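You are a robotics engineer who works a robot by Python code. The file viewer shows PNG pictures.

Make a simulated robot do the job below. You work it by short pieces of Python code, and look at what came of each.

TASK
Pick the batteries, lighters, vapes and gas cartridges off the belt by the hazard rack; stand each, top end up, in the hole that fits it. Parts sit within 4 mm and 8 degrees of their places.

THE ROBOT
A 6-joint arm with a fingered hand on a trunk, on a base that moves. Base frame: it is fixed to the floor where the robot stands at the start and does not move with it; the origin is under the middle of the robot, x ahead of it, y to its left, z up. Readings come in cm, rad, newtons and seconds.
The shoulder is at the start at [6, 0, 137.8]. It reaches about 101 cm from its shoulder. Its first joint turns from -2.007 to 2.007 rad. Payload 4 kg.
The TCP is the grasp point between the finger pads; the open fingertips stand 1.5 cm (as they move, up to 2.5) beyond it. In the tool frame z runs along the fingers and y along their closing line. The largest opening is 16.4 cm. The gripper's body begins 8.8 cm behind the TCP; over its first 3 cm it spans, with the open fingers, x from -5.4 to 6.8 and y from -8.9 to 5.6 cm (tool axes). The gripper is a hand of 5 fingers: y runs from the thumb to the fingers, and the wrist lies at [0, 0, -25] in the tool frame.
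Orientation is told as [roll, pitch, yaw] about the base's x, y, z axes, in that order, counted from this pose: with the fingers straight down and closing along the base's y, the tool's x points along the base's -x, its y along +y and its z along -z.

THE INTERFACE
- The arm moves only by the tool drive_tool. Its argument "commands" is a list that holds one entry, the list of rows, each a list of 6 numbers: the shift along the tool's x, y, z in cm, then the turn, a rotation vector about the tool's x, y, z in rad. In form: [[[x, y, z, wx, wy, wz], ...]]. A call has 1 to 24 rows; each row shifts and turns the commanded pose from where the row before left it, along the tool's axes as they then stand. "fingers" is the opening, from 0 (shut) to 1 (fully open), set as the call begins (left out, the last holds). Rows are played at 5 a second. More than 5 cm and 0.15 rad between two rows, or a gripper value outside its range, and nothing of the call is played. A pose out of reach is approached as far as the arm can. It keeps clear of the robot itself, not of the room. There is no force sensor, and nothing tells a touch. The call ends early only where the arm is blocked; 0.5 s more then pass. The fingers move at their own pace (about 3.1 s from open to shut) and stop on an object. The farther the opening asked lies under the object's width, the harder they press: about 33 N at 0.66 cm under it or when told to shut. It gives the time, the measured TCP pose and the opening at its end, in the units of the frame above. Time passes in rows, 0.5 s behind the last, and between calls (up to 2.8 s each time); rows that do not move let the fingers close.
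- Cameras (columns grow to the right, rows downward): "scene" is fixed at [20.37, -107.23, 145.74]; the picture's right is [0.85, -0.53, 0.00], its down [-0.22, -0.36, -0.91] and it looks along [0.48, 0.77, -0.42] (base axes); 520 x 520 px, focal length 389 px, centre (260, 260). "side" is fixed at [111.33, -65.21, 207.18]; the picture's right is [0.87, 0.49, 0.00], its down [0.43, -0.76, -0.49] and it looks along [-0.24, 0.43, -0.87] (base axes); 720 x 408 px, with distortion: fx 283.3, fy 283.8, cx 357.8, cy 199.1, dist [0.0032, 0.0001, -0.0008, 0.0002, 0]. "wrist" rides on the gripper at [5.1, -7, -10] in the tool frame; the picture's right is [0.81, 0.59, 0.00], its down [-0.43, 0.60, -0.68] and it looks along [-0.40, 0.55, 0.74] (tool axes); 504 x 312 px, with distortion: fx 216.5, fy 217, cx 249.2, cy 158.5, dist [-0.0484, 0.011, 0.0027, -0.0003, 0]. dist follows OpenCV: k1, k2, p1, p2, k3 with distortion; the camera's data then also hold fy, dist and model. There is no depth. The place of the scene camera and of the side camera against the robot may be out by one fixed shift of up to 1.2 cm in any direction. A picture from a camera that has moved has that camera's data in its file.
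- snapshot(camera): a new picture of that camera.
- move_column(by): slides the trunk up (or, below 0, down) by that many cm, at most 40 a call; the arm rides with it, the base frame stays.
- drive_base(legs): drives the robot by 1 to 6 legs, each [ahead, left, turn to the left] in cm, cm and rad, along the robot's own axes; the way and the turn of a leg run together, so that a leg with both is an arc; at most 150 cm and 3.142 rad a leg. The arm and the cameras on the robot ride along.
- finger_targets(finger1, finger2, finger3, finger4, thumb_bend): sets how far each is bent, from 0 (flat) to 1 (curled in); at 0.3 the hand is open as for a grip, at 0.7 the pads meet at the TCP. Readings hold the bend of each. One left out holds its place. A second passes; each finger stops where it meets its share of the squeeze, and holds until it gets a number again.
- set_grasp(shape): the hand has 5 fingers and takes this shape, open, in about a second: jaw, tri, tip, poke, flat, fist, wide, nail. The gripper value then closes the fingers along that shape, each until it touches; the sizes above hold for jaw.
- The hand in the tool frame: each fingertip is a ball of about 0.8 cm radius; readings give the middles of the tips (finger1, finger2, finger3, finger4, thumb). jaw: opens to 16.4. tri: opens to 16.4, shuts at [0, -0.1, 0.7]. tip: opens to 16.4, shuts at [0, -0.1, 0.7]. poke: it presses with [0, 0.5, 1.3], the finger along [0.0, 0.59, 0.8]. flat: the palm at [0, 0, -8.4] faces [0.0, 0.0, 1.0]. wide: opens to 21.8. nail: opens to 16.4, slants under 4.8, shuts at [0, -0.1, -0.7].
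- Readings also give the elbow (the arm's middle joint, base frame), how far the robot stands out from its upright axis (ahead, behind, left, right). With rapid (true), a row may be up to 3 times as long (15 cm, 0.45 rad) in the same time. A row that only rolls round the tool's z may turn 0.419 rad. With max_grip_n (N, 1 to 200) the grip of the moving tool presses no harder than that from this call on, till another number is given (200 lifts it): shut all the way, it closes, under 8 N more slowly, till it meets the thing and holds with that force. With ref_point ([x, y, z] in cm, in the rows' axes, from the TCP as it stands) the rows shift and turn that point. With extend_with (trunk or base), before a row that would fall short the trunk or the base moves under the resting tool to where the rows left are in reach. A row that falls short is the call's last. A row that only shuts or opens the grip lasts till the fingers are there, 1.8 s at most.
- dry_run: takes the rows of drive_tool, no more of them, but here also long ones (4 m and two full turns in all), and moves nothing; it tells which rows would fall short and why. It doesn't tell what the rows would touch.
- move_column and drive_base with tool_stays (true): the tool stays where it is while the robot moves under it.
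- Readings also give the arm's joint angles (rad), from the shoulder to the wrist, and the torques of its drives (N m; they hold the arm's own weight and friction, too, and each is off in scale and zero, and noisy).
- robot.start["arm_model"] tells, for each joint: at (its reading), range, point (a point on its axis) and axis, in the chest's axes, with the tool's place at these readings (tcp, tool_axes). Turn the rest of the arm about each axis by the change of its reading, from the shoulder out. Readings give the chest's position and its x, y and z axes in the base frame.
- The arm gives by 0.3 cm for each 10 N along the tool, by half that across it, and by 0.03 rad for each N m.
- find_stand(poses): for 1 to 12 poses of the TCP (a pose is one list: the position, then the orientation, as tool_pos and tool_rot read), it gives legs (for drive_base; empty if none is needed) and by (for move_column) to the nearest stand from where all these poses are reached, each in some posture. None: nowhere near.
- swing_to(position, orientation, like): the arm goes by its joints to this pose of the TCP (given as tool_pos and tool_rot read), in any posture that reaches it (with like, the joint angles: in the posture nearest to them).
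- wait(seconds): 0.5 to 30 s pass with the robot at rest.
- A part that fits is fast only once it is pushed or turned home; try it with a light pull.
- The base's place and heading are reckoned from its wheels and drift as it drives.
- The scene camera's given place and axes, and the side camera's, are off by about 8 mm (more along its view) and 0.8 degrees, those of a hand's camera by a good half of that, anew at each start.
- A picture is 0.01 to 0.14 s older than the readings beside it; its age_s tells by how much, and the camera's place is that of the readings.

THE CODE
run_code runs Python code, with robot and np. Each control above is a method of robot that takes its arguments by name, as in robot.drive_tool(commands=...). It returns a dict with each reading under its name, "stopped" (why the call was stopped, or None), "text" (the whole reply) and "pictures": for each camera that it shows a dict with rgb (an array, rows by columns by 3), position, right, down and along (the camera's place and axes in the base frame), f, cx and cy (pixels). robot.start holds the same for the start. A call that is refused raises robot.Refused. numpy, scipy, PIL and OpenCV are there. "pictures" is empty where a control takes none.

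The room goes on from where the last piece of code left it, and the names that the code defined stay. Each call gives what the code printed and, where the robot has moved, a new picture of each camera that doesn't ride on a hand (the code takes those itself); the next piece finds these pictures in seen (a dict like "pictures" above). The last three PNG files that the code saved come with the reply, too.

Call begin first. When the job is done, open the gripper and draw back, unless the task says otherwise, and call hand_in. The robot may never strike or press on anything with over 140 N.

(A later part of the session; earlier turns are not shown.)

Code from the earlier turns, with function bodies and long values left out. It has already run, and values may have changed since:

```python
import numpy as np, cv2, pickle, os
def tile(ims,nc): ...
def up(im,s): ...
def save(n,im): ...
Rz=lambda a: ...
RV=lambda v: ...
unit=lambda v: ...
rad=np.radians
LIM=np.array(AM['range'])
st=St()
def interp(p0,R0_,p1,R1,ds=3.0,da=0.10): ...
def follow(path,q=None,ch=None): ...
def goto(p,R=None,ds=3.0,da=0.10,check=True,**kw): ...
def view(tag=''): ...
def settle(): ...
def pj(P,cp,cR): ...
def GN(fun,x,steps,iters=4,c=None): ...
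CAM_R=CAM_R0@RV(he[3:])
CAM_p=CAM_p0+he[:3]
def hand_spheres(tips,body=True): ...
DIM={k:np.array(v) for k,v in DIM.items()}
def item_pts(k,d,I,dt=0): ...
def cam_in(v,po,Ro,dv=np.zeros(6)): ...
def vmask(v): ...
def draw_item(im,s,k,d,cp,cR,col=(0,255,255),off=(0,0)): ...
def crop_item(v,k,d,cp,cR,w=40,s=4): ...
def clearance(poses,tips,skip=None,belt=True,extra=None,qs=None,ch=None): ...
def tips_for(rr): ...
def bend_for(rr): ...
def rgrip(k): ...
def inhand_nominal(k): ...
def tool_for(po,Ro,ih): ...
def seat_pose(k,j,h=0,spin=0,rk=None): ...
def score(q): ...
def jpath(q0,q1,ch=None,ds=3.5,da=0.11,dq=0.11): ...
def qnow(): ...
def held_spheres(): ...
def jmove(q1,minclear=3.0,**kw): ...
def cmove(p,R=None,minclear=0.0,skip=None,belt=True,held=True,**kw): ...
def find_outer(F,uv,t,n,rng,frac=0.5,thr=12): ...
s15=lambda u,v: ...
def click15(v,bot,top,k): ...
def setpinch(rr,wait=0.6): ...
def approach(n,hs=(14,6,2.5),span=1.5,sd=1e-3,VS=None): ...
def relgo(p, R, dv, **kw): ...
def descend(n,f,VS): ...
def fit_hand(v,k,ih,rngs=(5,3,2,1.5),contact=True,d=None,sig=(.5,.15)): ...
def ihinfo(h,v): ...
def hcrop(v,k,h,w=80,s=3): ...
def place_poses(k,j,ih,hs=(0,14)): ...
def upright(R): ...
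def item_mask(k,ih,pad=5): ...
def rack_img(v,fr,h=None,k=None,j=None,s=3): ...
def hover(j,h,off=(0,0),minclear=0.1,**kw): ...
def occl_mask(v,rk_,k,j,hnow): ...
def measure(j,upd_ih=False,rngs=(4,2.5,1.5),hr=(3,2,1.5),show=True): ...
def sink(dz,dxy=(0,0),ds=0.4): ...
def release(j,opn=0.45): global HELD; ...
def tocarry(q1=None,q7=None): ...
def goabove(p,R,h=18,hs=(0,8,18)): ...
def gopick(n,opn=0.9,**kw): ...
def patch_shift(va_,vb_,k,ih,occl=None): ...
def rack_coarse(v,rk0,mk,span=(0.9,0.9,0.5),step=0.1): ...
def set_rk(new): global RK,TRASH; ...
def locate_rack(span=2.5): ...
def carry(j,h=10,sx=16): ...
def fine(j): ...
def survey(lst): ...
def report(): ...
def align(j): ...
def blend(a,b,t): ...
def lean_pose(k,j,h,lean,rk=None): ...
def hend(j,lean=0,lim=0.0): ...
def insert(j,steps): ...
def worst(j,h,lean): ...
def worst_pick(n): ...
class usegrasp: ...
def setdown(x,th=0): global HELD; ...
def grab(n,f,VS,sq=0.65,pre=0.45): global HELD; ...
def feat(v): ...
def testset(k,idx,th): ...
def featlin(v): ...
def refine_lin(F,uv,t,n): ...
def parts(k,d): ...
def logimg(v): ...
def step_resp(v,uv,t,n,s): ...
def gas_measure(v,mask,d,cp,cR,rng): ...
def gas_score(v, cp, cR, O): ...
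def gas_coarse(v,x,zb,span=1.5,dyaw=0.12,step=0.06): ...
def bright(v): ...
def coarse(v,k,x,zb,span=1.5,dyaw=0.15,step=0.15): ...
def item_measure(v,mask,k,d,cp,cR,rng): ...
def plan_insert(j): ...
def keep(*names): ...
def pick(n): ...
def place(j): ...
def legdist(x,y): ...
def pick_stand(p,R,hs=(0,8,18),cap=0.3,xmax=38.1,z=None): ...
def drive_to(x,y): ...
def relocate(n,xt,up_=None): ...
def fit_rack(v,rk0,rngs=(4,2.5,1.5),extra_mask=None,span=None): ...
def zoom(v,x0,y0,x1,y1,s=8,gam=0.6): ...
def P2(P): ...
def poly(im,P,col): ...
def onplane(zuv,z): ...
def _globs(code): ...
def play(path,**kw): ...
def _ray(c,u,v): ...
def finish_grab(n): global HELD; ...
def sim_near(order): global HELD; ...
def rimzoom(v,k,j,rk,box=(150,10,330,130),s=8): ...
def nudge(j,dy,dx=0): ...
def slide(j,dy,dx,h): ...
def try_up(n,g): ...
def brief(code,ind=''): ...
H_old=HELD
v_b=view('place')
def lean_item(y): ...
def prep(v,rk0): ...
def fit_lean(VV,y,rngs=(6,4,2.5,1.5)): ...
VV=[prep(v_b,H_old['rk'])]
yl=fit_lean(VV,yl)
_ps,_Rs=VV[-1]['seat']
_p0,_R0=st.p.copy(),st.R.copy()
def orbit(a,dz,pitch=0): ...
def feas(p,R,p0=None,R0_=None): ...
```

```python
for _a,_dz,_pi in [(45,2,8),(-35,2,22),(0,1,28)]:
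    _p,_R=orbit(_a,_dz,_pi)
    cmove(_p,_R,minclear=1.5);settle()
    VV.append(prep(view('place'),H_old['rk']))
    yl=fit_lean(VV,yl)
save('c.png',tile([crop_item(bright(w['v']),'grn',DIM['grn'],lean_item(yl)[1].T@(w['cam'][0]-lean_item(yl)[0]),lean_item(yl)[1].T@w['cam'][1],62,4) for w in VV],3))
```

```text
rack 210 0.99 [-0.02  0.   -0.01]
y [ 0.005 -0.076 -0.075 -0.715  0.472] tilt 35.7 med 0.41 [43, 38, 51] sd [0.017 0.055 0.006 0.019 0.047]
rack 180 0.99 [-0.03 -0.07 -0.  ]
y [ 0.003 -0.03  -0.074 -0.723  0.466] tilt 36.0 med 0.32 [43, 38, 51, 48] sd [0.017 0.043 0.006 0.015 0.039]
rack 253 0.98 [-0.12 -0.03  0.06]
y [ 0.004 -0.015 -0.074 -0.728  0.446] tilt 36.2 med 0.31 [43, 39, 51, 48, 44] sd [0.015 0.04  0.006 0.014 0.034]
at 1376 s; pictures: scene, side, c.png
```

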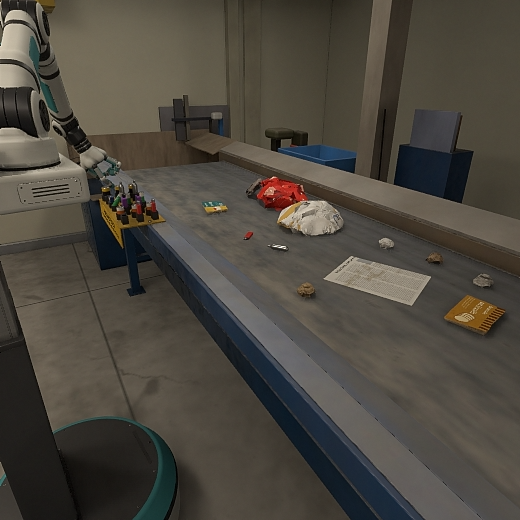

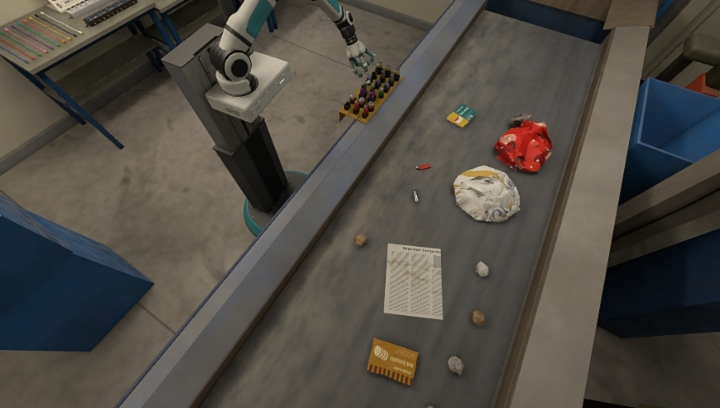

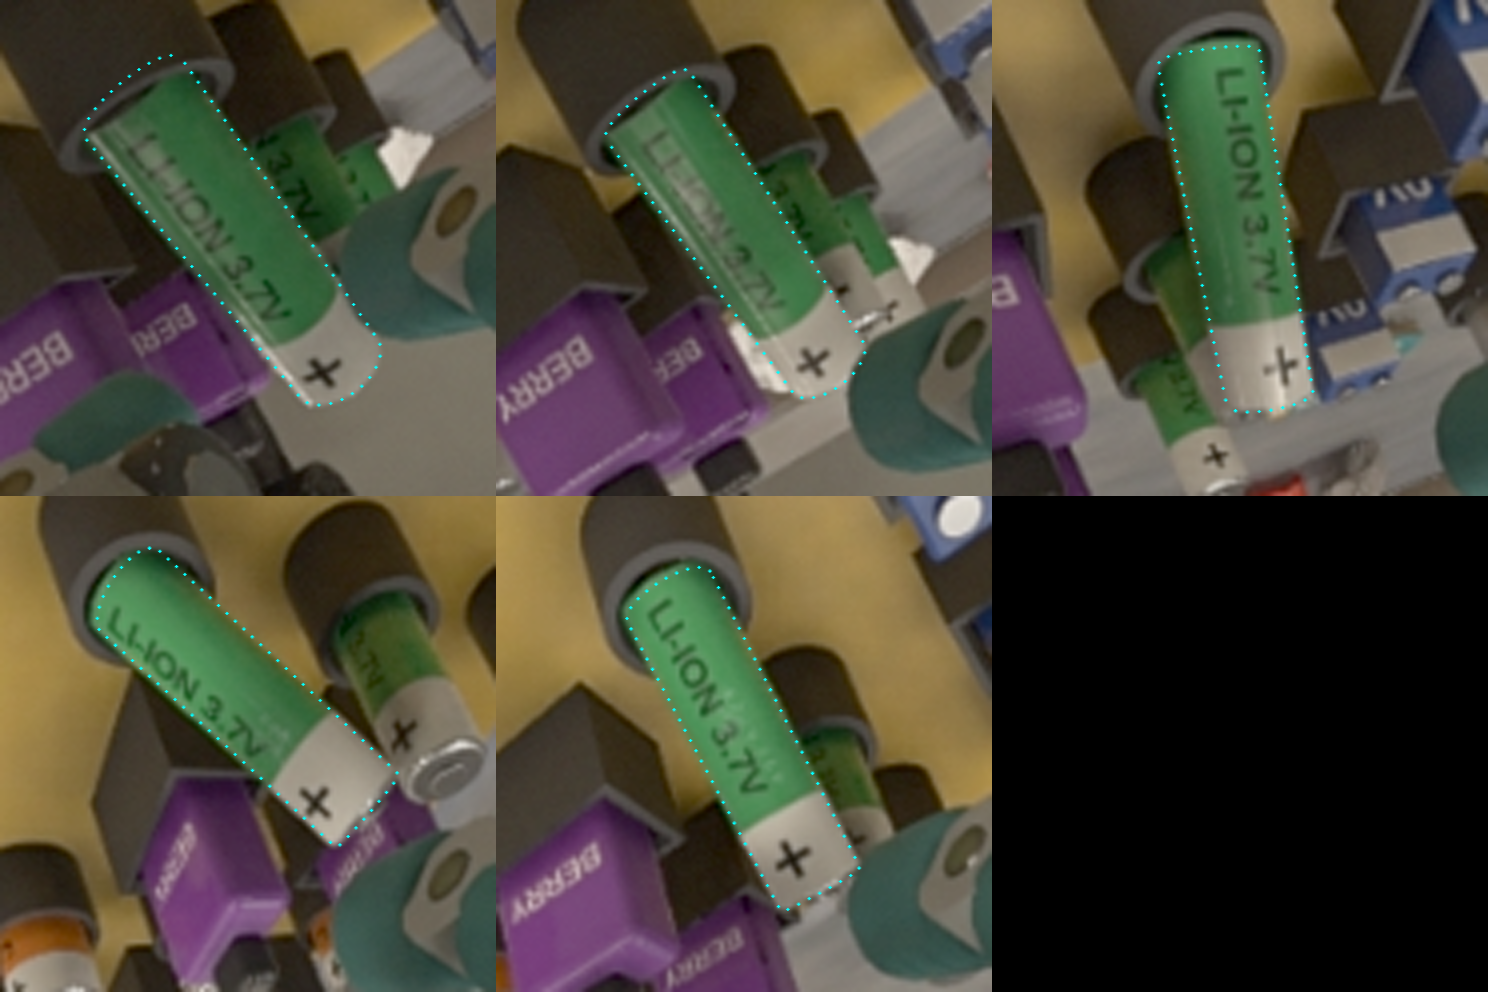

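```python
_ps,_Rs=VV[-1]['seat']
_po,_Ro=lean_item(yl);PO=_ps+_Rs@_po;RO=_Rs@_Ro
print(PO,RO,rgrip('grn'))
def regrasp_pose(t,s,spin,off=0.0,PO_=None,RO_=None):
    with usegrasp('grn',(t,s,off)): ih=inhand_nominal('grn')
    return (*tool_for(PO if PO_ is None else PO_,(RO if RO_ is None else RO_)@Rz(rad(spin))[:3,:3],ih),ih)
print(Rz(0.1))
res=[]
for _t in (25,33,40):
    for _s in (4.7,5.0,5.3):
        for _sp in (-40,-25,-10,0,10,25,40):
            _p,_R,_ih=regrasp_pose(_t,_s,_sp)
            c=clearance([(_p,_R)],tips_for(rgrip('grn')+0.45));r_=feas(_p,_R)
            res.append((min(c.values()),_t,_s,_sp,round(r_[1],2)))
for r_ in res:
    if r_[1]==33 or r_[2]==5.0: print(r_)
```

```text
[54.121 51.668 98.833] [[ 0.158 -0.802  0.576]
 [ 0.986  0.099 -0.132]
 [ 0.048  0.589  0.807]] 1.773816772289957
[[ 0.995 -0.1    0.   ]
 [ 0.1    0.995  0.   ]
 [ 0.     0.     1.   ]]
(0.67, 25, 5.0, -40, np.float64(-0.21))
(0.83, 25, 5.0, -25, np.float64(0.22))
(0.12, 25, 5.0, -10, np.float64(0.56))
(-0.42, 25, 5.0, 0, np.float64(0.72))
(-0.95, 25, 5.0, 10, np.float64(0.76))
(-1.43, 25, 5.0, 25, np.float64(-0.01))
(-1.97, 25, 5.0, 40, np.float64(-0.77))
(0.64, 33, 4.7, -40, np.float64(-0.13))
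(0.91, 33, 4.7, -25, np.float64(0.26))
(0.19, 33, 4.7, -10, np.float64(0.6))
(-0.35, 33, 4.7, 0, np.float64(0.74))
(-0.89, 33, 4.7, 10, np.float64(0.78))
(-1.46, 33, 4.7, 25, np.float64(0.44))
(-1.83, 33, 4.7, 40, np.float64(-1.12))
(0.71, 33, 5.0, -40, np.float64(-0.13))
(0.77, 33, 5.0, -25, np.float64(0.26))
(0.02, 33, 5.0, -10, np.float64(0.6))
(-0.53, 33, 5.0, 0, np.float64(0.74))
(-1.06, 33, 5.0, 10, np.float64(0.78))
(-1.64, 33, 5.0, 25, np.float64(0.48))
(-1.71, 33, 5.0, 40, np.float64(-1.13))
(0.57, 33, 5.3, -40, np.float64(-0.14))
(0.65, 33, 5.3, -25, np.float64(0.26))
(-0.15, 33, 5.3, -10, np.float64(0.6))
(-0.7, 33, 5.3, 0, np.float64(0.74))
(-1.08, 33, 5.3, 10, np.float64(0.78))
(-1.82, 33, 5.3, 25, np.float64(0.52))
(-1.54, 33, 5.3, 40, np.float64(-1.14))
(0.73, 40, 5.0, -40, np.float64(-0.08))
(0.72, 40, 5.0, -25, np.float64(0.28))
(-0.09, 40, 5.0, -10, np.float64(0.6))
(-0.64, 40, 5.0, 0, np.float64(0.72))
(-1.07, 40, 5.0, 10, np.float64(0.75))
(-1.79, 40, 5.0, 25, np.float64(0.77))
(-1.26, 40, 5.0, 40, np.float64(0.71))
at 1376 s; pictures: none, as the robot has not moved
```

```python
GRG=(31,4.85,-23,-0.05)
def regrasp_target(back):
    ps,Rs=VV[-1]['seat'];po,Ro=lean_item(yl);PO_,RO_=ps+Rs@po,Rs@Ro
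    p,R,ih=regrasp_pose(*GRG,PO_=PO_,RO_=RO_)
    ay=(RO_@Rz(rad(GRG[2])))[:,1]
    return p+ay*back,R,ih
def cell_gap(p,R,tips):
    ps,Rs=VV[-1]['seat'];po,Ro=lean_item(yl);PO_,u=ps+Rs@po,(Rs@Ro)[:,2]
    S=np.array(hand_spheres(tips));Pw=p+S[:,:3]@R.T
    t=np.clip((Pw-PO_)@u,0,6.3);return float((np.linalg.norm(Pw-PO_-t[:,None]*u,axis=1)-S[:,3]-0.907).min())
print(np.array(hand_spheres(st.tips)).shape)
setpinch(rgrip('grn')+0.5,wait=0.3)
for _b in (4,3,2,1.3,0.6,0):
    _p,_R,_ih=regrasp_target(_b);print(_b,np.round(_p,2),clearance([(_p,_R)],st.tips),round(cell_gap(_p,_R,st.tips),2))
_p,_R,_ih=regrasp_target(3.5)
print(min(cell_gap(a_,b_,st.tips) for a_,b_ in interp(st.p,st.R,_p,_R,0.5,0.03)))
assert min(cell_gap(a_,b_,st.tips) for a_,b_ in interp(st.p,st.R,_p,_R,0.5,0.03))>0.8
cmove(_p,_R,minclear=0.5,ds=1.5);settle()
VV.append(prep(view('place'),VV[-1]['fr']['rk']));yl=fit_lean(VV[2:],yl,rngs=(3,2,1.5))
_p,_R,_ih=regrasp_target(1.6);cmove(_p,_R,minclear=0.3,ds=0.6);settle()
VV.append(prep(view('place'),VV[-1]['fr']['rk']));yl=fit_lean(VV[2:],yl,rngs=(3,2,1.5))
def mid_in_cell():
    ps,Rs=VV[-1]['seat'];po,Ro=lean_item(yl);PO_,RO_=ps+Rs@po,Rs@Ro@Rz(rad(GRG[2]))
    return [np.round((st.p+st.R@st.tips[i]-PO_)@RO_,2) for i in (0,3)]
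print(mid_in_cell())
```

```text
(87, 6)
Traceback (most recent call last):
  File "code144", line 12, in <module>
    setpinch(rgrip('grn')+0.5,wait=0.3)
    ~~~~~~~~^^^^^^^^^^^^^^^^^^^^^^^^^^^
  File "code18", line 10, in ft
    if wait: upd(robot.wait(seconds=wait))
                 ~~~~~~~~~~^^^^^^^^^^^^^^
Refused: 0.3 is not a number from 0.5 to 30
at 1377 s; pictures: scene, side
```

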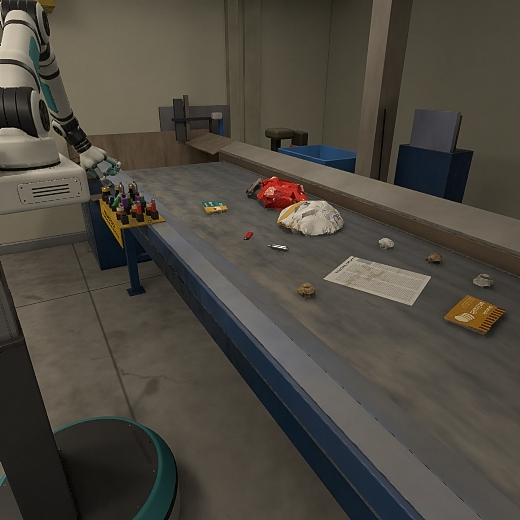

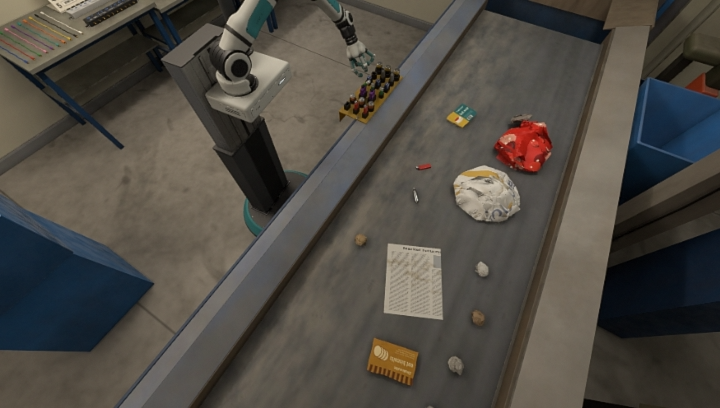

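```python
settle();print(st.tips[[0,3]])
for _b in (4,3,2,1.3,0.6,0):
    _p,_R,_ih=regrasp_target(_b);print(_b,np.round(_p,2),clearance([(_p,_R)],st.tips),round(cell_gap(_p,_R,st.tips),2))
_p,_R,_ih=regrasp_target(3.5)
_g=min(cell_gap(a_,b_,st.tips) for a_,b_ in interp(st.p,st.R,_p,_R,0.5,0.03));print(_g)
assert _g>0.8
cmove(_p,_R,minclear=0.5,ds=1.5);settle()
VV.append(prep(view('place'),VV[-1]['fr']['rk']));yl=fit_lean(VV[2:],yl,rngs=(3,2,1.5))
_p,_R,_ih=regrasp_target(1.6);cmove(_p,_R,minclear=0.3,ds=0.6);settle()
VV.append(prep(view('place'),VV[-1]['fr']['rk']));yl=fit_lean(VV[2:],yl,rngs=(3,2,1.5))
def mid_in_cell():
    ps,Rs=VV[-1]['seat'];po,Ro=lean_item(yl);PO_,RO_=ps+Rs@po,Rs@Ro@Rz(rad(GRG[2]))
    return [np.round((st.p+st.R@st.tips[i]-PO_)@RO_,2) for i in (0,3)]
print(mid_in_cell())
save('w.png',up(bright(VV[-1]['v'])['rgb'],3))
```

```text
[[ 2.27 -0.79  0.69]
 [-2.28 -0.82  0.66]]
4 [ 54.51  52.95 105.79] {'rail': 10.41, 'plate': 6.53, 'belt': 93.0, 'sleeve': 4.48, 'placed': 2.2, 'trash': 47.65, 'item': 54.91} 2.9
3 [ 55.19  52.47 105.23] {'rail': 9.5, 'plate': 5.97, 'belt': 93.0, 'sleeve': 3.98, 'placed': 1.75, 'trash': 46.9, 'item': 53.91} 2.06
2 [ 55.86  52.   104.67] {'rail': 8.59, 'plate': 5.41, 'belt': 93.0, 'sleeve': 3.53, 'placed': 1.36, 'trash': 46.15, 'item': 52.92} 1.31
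1.3 [ 56.34  51.66 104.28] {'rail': 7.95, 'plate': 5.02, 'belt': 93.0, 'sleeve': 3.26, 'placed': 1.22, 'trash': 45.64, 'item': 52.23} 0.89
0.6 [ 56.81  51.33 103.88] {'rail': 7.31, 'plate': 4.63, 'belt': 93.0, 'sleeve': 2.89, 'placed': 1.19, 'trash': 45.12, 'item': 51.53} 0.61
0 [ 57.22  51.04 103.55] {'rail': 6.77, 'plate': 4.29, 'belt': 93.0, 'sleeve': 2.48, 'placed': 0.72, 'trash': 44.69, 'item': 50.94} 0.51
2.4702006320406116
rack 178 0.99 [ 0.06  0.02 -0.01]
y [-0.014 -0.015 -0.07  -0.729  0.458] tilt 36.2 med 0.27 [51, 49, 44, 38] sd [0.019 0.036 0.007 0.013 0.029]
rack 165 1.0 [ 0.17 -0.04 -0.  ]
y [-0.012 -0.017 -0.07  -0.727  0.453] tilt 36.2 med 0.26 [51, 49, 44, 38, 48] sd [0.019 0.032 0.007 0.012 0.023]
[array([2.27, 1.61, 4.53]), array([-2.28,  1.66,  4.52])]
at 1381 s; pictures: scene, side, c.png, w.png
```

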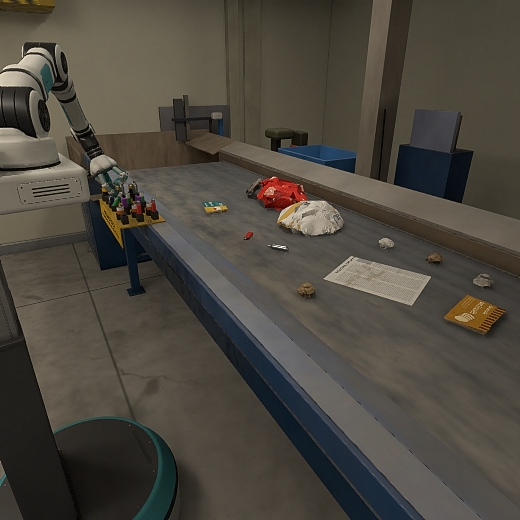

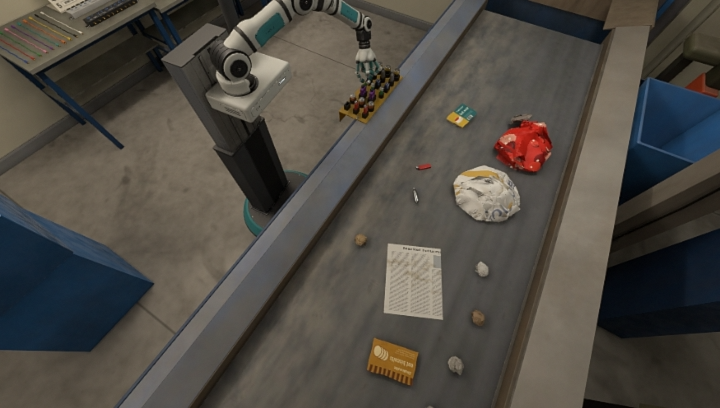

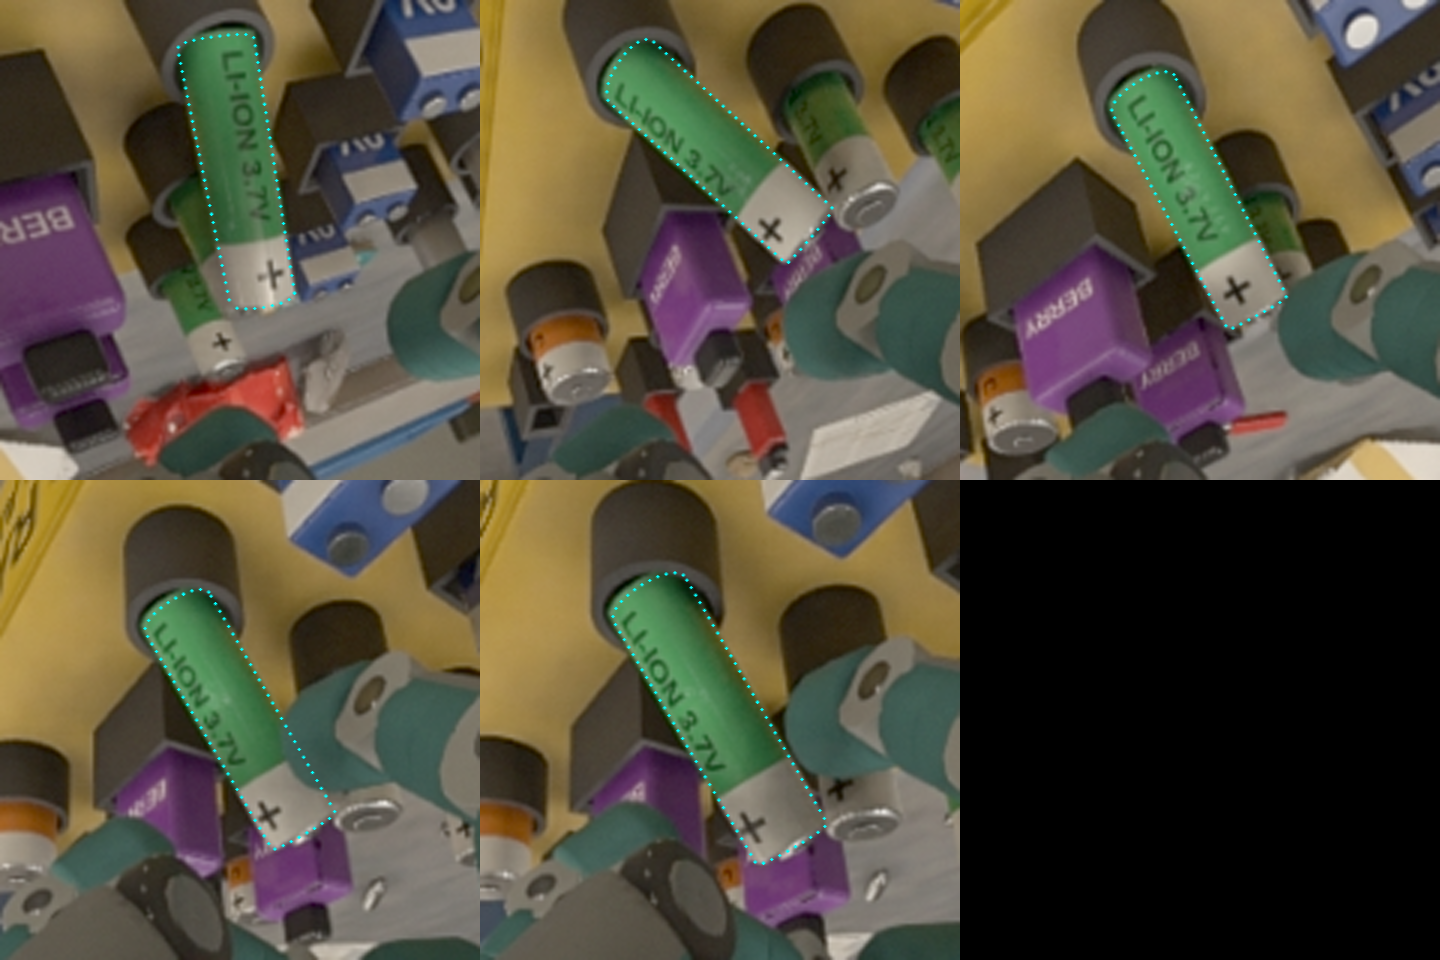

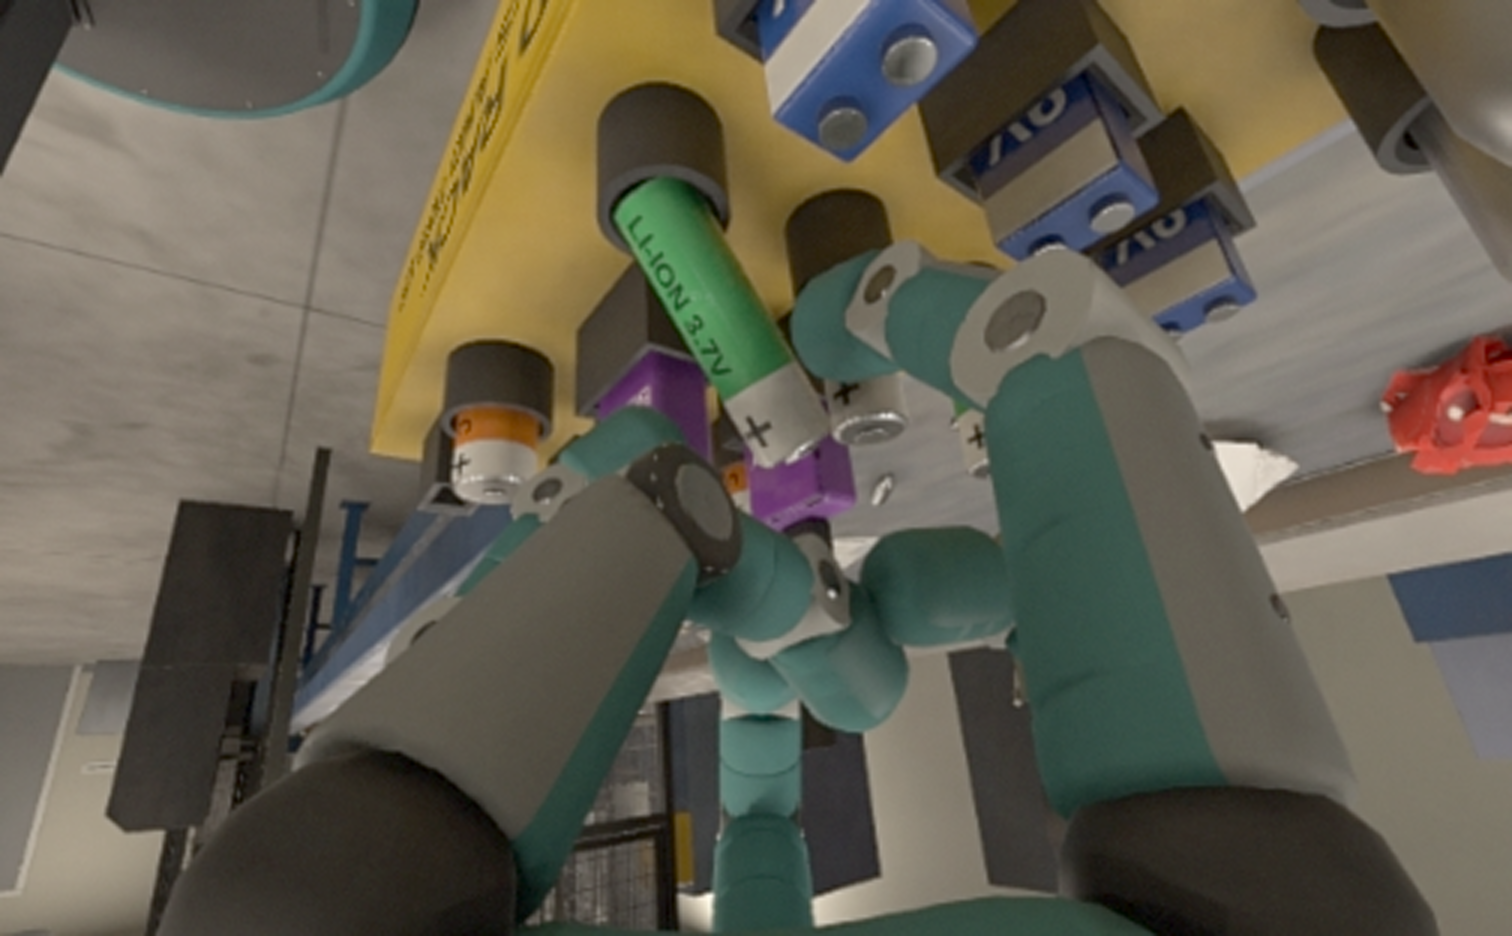

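```python
_p,_R,_ih=regrasp_target(0);cmove(_p,_R,minclear=0.3,ds=0.4);settle()
for _i in range(4):
    VV.append(prep(view('place'),VV[-1]['fr']['rk']));yl=fit_lean(VV[2:5]+VV[-2:],yl,rngs=(3,2,1.5))
    a_,b_=mid_in_cell();m_=(a_+b_)/2;print(a_,b_)
    if abs(m_[0])<0.08 and abs(m_[1]-0.08)<0.1: break
    _p,_R,_ih=regrasp_target(0);cmove(_p,_R,minclear=0.3,ds=0.4);settle()
else: raise RuntimeError('not centred')
setpinch(rgrip('grn')+0.15,wait=0.5);print(mid_in_cell())
v_c=view('place')
setpinch(rgrip('grn')-0.38,wait=0.6);print(mid_in_cell(),st.bend)
v_d=view('place')
save('z.png',np.hstack([zoom(x,160,20,340,200,4,0.6) for x in (v_c,v_d)]))
```

```text
rack 165 1.0 [-0.16 -0.02  0.03]
y [-0.013 -0.018 -0.07  -0.728  0.442] tilt 36.2 med 0.32 [52, 47, 44, 49, 61] sd [0.019 0.029 0.007 0.011 0.021]
[2.33 0.14 4.61] [-2.22  0.19  4.6 ]
[array([1.93, 0.12, 4.71]), array([-1.85,  0.23,  4.76])]
[array([ 1.28, -0.08,  4.97]), array([-1.57, -0.11,  4.78])] [0.67, 0.75, 0.76, 0.65, 1.0]
at 1386 s; pictures: scene, side, c.png, z.png
```

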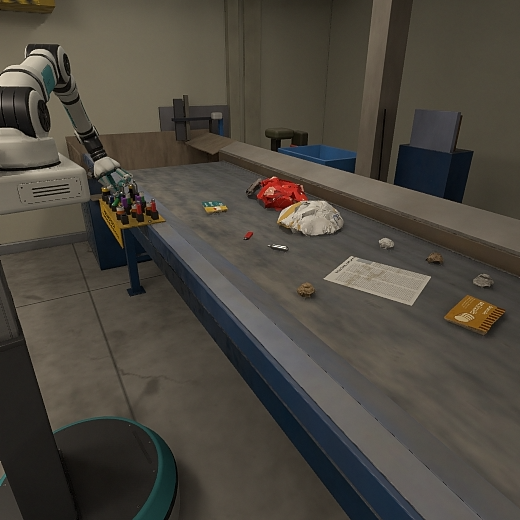

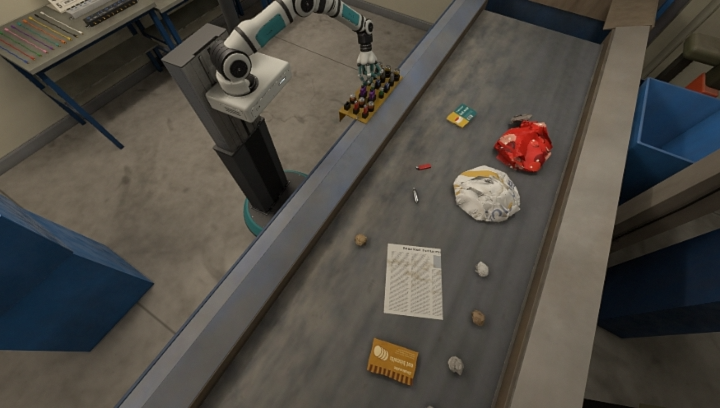

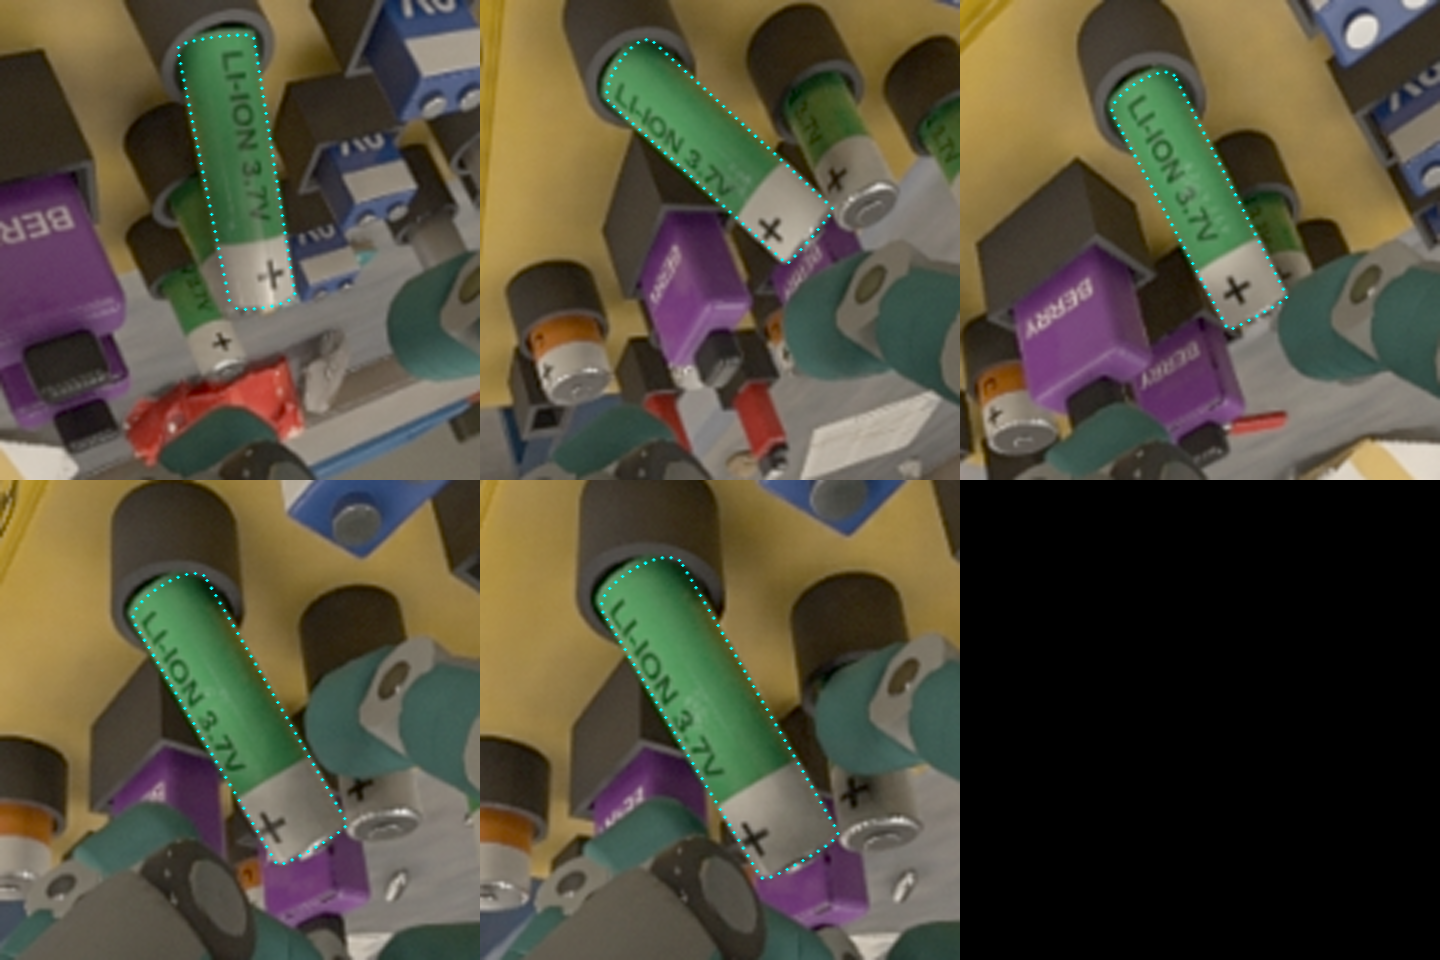

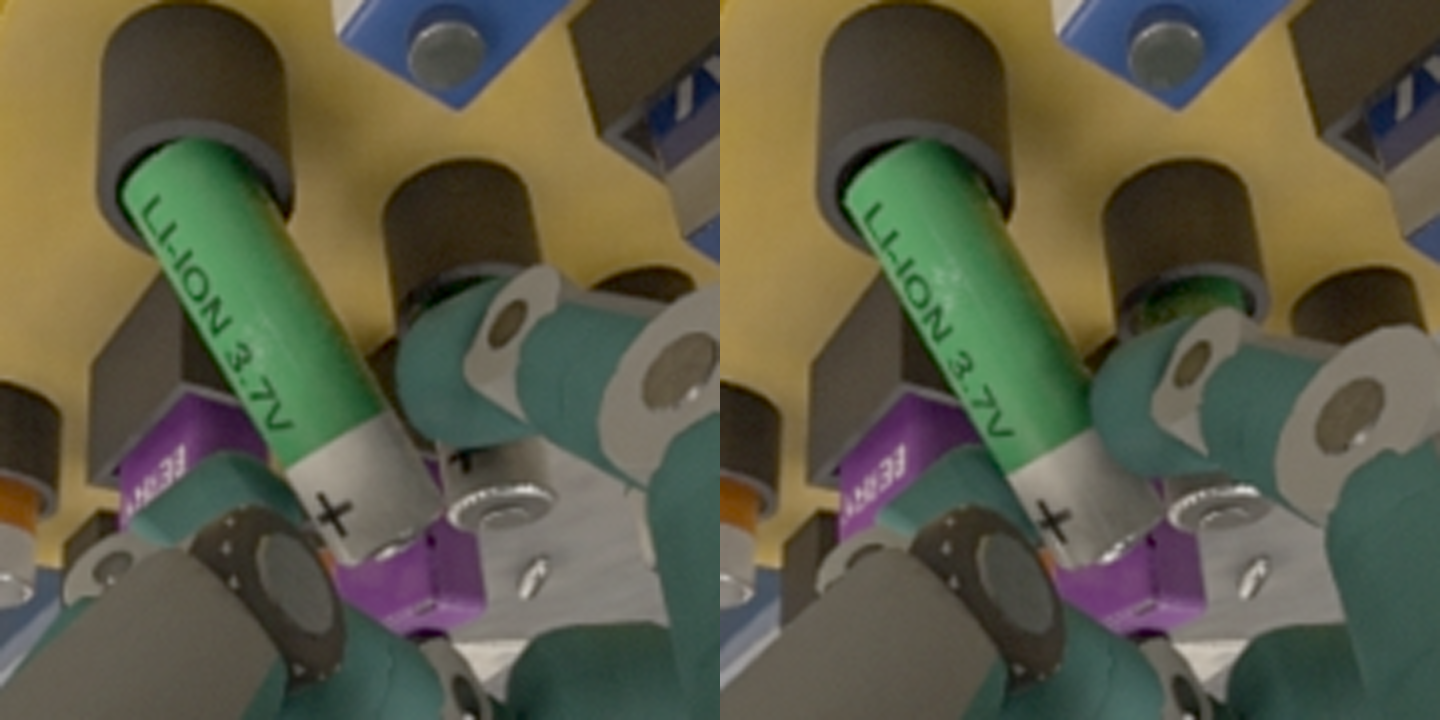

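```python
_ps,_Rs=VV[-1]['seat'];_po,_Ro=lean_item(yl);_PO,_RO=_ps+_Rs@_po,_Rs@_Ro@Rz(rad(GRG[2]))
_ih=(st.R.T@(_PO-st.p),st.R.T@_RO)
_h=fit_hand(v_d,'grn',_ih,rngs=(3,2,1.5));print(ihinfo(_h,v_d))
goto(st.p+np.array([0.3,-0.05,1.5]),ds=0.25);settle()
v_e=view('place');_h=fit_hand(v_e,'grn',_h['ih']);print(ihinfo(_h,v_e),st.tips[[0,3]])
assert st.tips[0,0]-st.tips[3,0]>2.5
goto(st.p+np.array([-0.3,0,3.0]),ds=0.6);settle()
v_f=view('place');_h=fit_hand(v_f,'grn',_h['ih']);print(ihinfo(_h,v_f),st.tips[[0,3]])
HELD=dict(k='grn',n='grn2',ih=_h['ih'],v=v_f,x0=H_old['x0'])
save('g.png',tile([hcrop(v_e,'grn',_h),hcrop(v_f,'grn',_h)],2))
```

```text
tilt 24.2 side -3.4 spin -0.3 pinch in item [-0.08 -0.01  4.85] bottom [ 0.18 -4.85  2.72] med 0.17 n 59 sd [0.05  0.042 0.111 0.028 0.014]
tilt 24.3 side -4.1 spin -0.3 pinch in item [-0.1  -0.01  4.84] bottom [ 0.25 -4.84  2.73] med 0.23 n 62 sd [0.041 0.036 0.103 0.025 0.011] [[ 1.23 -0.37  0.69]
 [-1.62 -0.51  0.81]]
tilt 23.7 side -5.0 spin -0.3 pinch in item [-0.07 -0.    4.87] bottom [ 0.3  -4.88  2.7 ] med 0.22 n 60 sd [0.054 0.043 0.118 0.029 0.014] [[ 1.23 -0.37  0.69]
 [-1.62 -0.51  0.81]]
at 1391 s; pictures: scene, side, g.png
```

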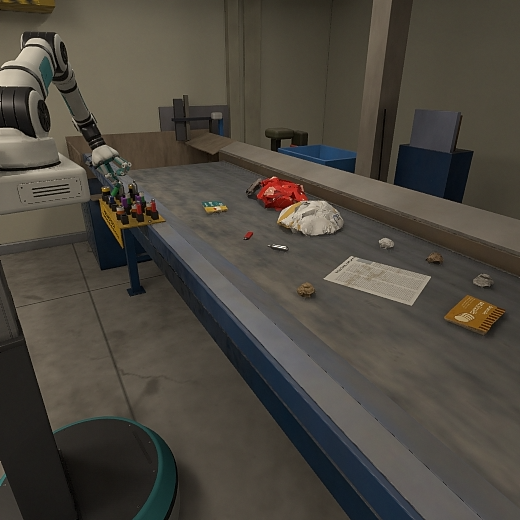

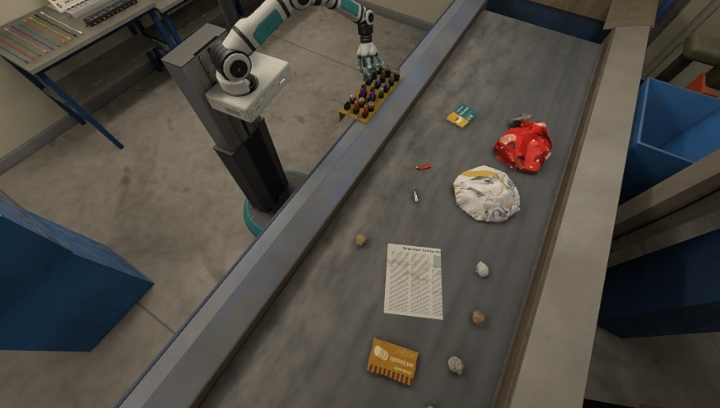

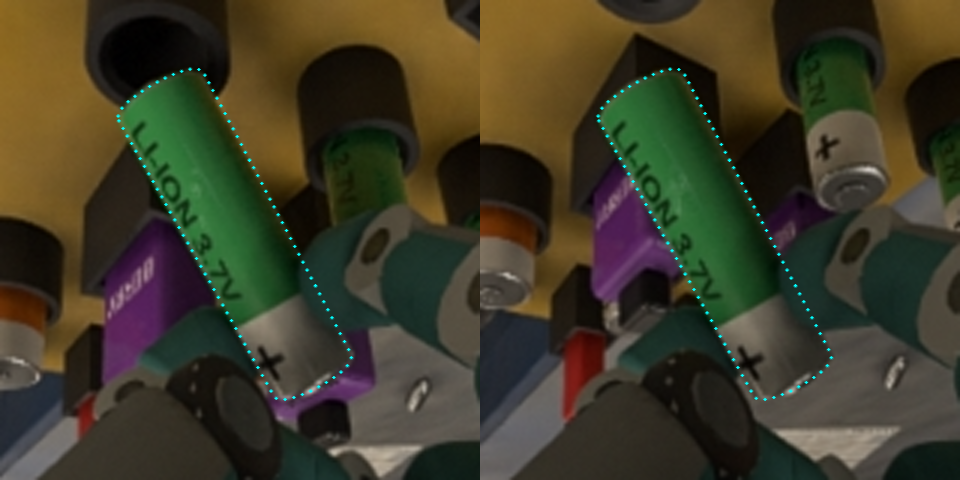

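```python
def set_depth(ih,dist,s):
    p,R=ih;pin=p+R[:,2]*s
    b=CAM_p+unit(p-CAM_p)*dist
    u=unit(pin-b);ax=np.cross(R[:,2],u);Q=RV(ax/np.linalg.norm(ax)*np.arcsin(np.linalg.norm(ax)))
    return (b,Q@R)
print(_ih[0],np.linalg.norm(_ih[0]-CAM_p),_h['ih'][0],np.linalg.norm(_h['ih'][0]-CAM_p))
HELD['ih']=set_depth(_h['ih'],np.linalg.norm(_ih[0]-CAM_p),4.85);print(HELD['ih'])
HELD['ih0']=HELD['ih'];HELD['rk']=VV[-1]['fr']['rk'].copy()
hover(0,8,ds=1.0);hover(0,5,ds=1.0)
_m=measure(0,show=False)
fine(0);_m=HELD['m']
_im=rack_img(_m['v'],_m['fr'],s=3);draw_item(_im,3,'grn',DIM['grn'],HELD['ih'][1].T@(CAM_p-HELD['ih'][0]),HELD['ih'][1].T@CAM_R);save('w.png',_im)
print(plan_insert(0))
```

```text
[-0.051 -4.661  3.191] 13.98703822259751 [ 0.3   -4.882  2.698] 13.377471097850531
(array([ 0.1  , -4.793,  3.267]), array([[ 0.999,  0.001, -0.044],
       [ 0.038, -0.502,  0.864],
       [-0.021, -0.865, -0.501]]))
  e0 [-0.02 -0.17  4.97] slip [-0.54  0.13  0.14] lean [ 5.5 -1.3] spin 0.1 | rack n 162 inl 0.9 sc 4.8 y [ 0.1  -0.   -0.05] | tilt 24.4 side -4.1 spin -0.3 pinch in item [-0.07 -0.02  4.86] bottom [ 0.23 -4.93  2.73] med 0.23 n 66
  e0 [0.07 0.02 3.17] slip [-0.71  0.21  0.13] lean [ 7.7 -2.2] spin -0.5 | rack n 151 inl 0.89 sc 4.9 y [-0.12  0.03 -0.02] | tilt 22.4 side -4.8 spin -0.4 pinch in item [-0.09 -0.03  4.89] bottom [ 0.3  -5.03  2.58] med 0.23 n 65
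  insert plan [(np.float64(0.25), 0), (np.float64(0.25), 2), (np.float64(0.25), 4), (np.float64(0.25), 5.5)] (0.35, 0) [(0, 2, 0.28), (0, 1, 0.66), (0, 2, 0.67), (0, 2, 1.19)]
[(np.float64(1.7310083212595004), 0), (0.35, 0)]
at 1396 s; pictures: scene, side, w.png
```

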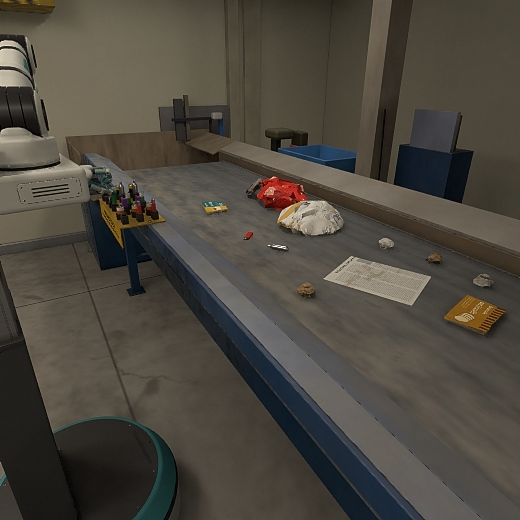

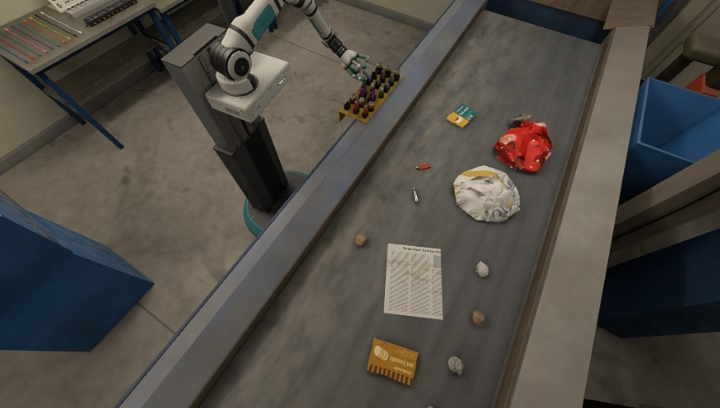

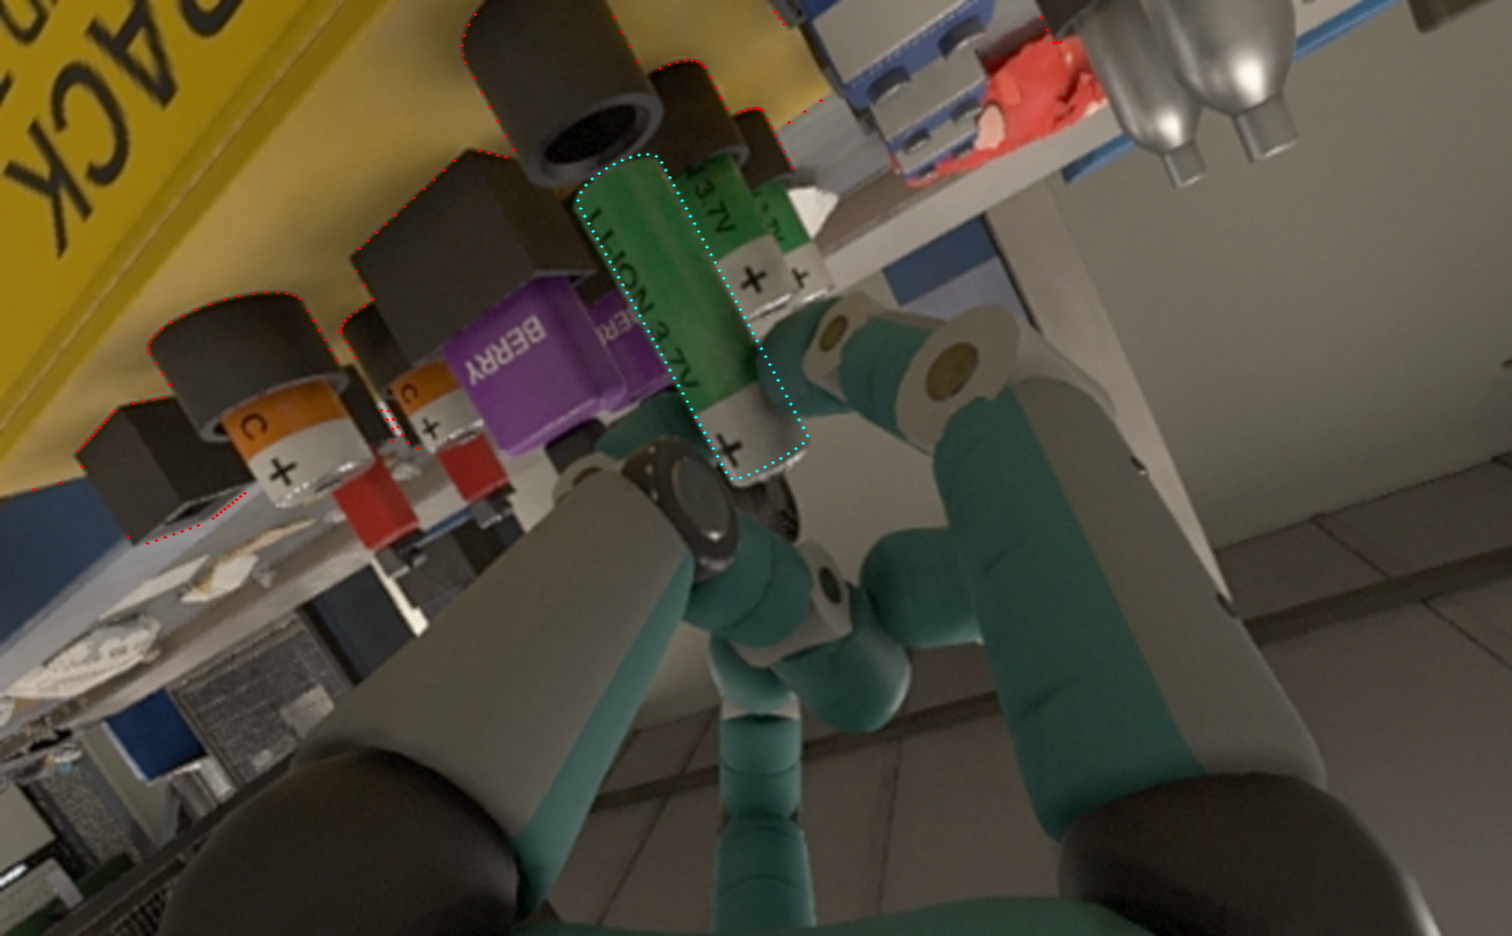

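```python
def fit_lean_d(VV,y,d0,rngs=(3,2.5,2,1.5)):
    y=np.r_[y,d0[0],d0[2]];y0=y.copy()
    D=lambda y:np.array([y[5],y[5],y[6]])
    def cam(w,y):
        po,Ro=lean_item(y);return Ro.T@(w['cam'][0]-po),Ro.T@w['cam'][1]
    for rng in rngs:
        M=[item_measure(w['v'],w['mask'] if i<2 else vmask(w['v']),'grn',D(y),*cam(w,y),rng) for i,w in enumerate(VV)]
        def fun(y):
            r=np.concatenate([((pj(item_pts('grn',D(y),I),*cam(w,y))-m)*n).sum(1) for w,(I,m,n) in zip(VV,M) if len(I)])
            e=(y-y0)/[.3,.3,.2,.2,.4,.1,.4]
            return np.r_[r*1.3,e],np.r_[np.ones(len(r),bool),np.zeros(7,bool)]
        y,Hh=GN(fun,y,np.full(7,1e-4),3,c=rng*0.4)
    r,rb=fun(y);print('y',np.round(y,3),'tilt',np.degrees(np.arctan(np.hypot(y[2],y[3]))).round(1),'med',np.median(abs(r[rb])).round(2),[len(m[0]) for m in M],'sd',np.sqrt(np.diag(np.linalg.inv(Hh))).round(3))
    save('c.png',tile([crop_item(bright(w['v']),'grn',D(y),*cam(w,y),62,4) for w in VV[2:]],3))
    return y
_y=fit_lean_d(VV,yl+[0,0,0,0,0.1],[0.907,0.907,6.35])
_d=np.array([_y[5],_y[5],_y[6]])
for _v in (v_d,v_e,v_f,HELD['m']['v']):
    for _c in (True,False):
        _hh=fit_hand(_v,'grn',HELD['ih'],contact=_c,d=_d);print(_c,ihinfo(_hh,_v))
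```

```text
y [-0.012 -0.036 -0.072 -0.73   0.754  0.926  6.503] tilt 36.2 med 0.25 [43, 40, 77, 73, 72, 58, 77, 89] sd [0.01  0.016 0.004 0.007 0.016 0.003 0.017]
True tilt 26.3 side -2.3 spin -0.1 pinch in item [-0.09  0.01  5.14] bottom [ 0.1  -5.04  3.03] med 0.22 n 58 sd [0.041 0.033 0.088 0.022 0.012]
False tilt 25.8 side -2.5 spin -0.1 pinch in item [-0.07  0.04  5.14] bottom [ 0.1  -5.04  3.02] med 0.21 n 58 sd [0.061 0.054 0.145 0.052 0.021]
True tilt 27.6 side -3.0 spin -0.0 pinch in item [-0.1  -0.01  4.88] bottom [ 0.15 -4.76  2.99] med 0.18 n 64 sd [0.033 0.031 0.078 0.02  0.009]
False tilt 30.3 side -1.9 spin 0.1 pinch in item [-0.15 -0.16  4.88] bottom [ 0.12 -4.72  3.07] med 0.11 n 64 sd [0.035 0.043 0.079 0.044 0.017]
True tilt 32.2 side -1.7 spin 0.2 pinch in item [-0.07  0.    5.01] bottom [ 0.02 -4.67  3.42] med 0.32 n 65 sd [0.026 0.026 0.058 0.016 0.008]
False tilt 20.5 side -6.0 spin -0.6 pinch in item [0.11 0.5  4.96] bottom [ 0.22 -4.9   2.95] med 0.29 n 61 sd [0.064 0.051 0.15  0.037 0.016]
True tilt 30.3 side -1.9 spin 0.1 pinch in item [-0.06  0.01  5.06] bottom [ 0.04 -4.88  3.3 ] med 0.27 n 67 sd [0.029 0.033 0.059 0.017 0.008]
False tilt 23.5 side -4.4 spin -0.3 pinch in item [0.05 0.32 5.03] bottom [ 0.15 -5.    3.04] med 0.20 n 66 sd [0.053 0.046 0.129 0.039 0.015]
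at 1396 s; pictures: c.png
```

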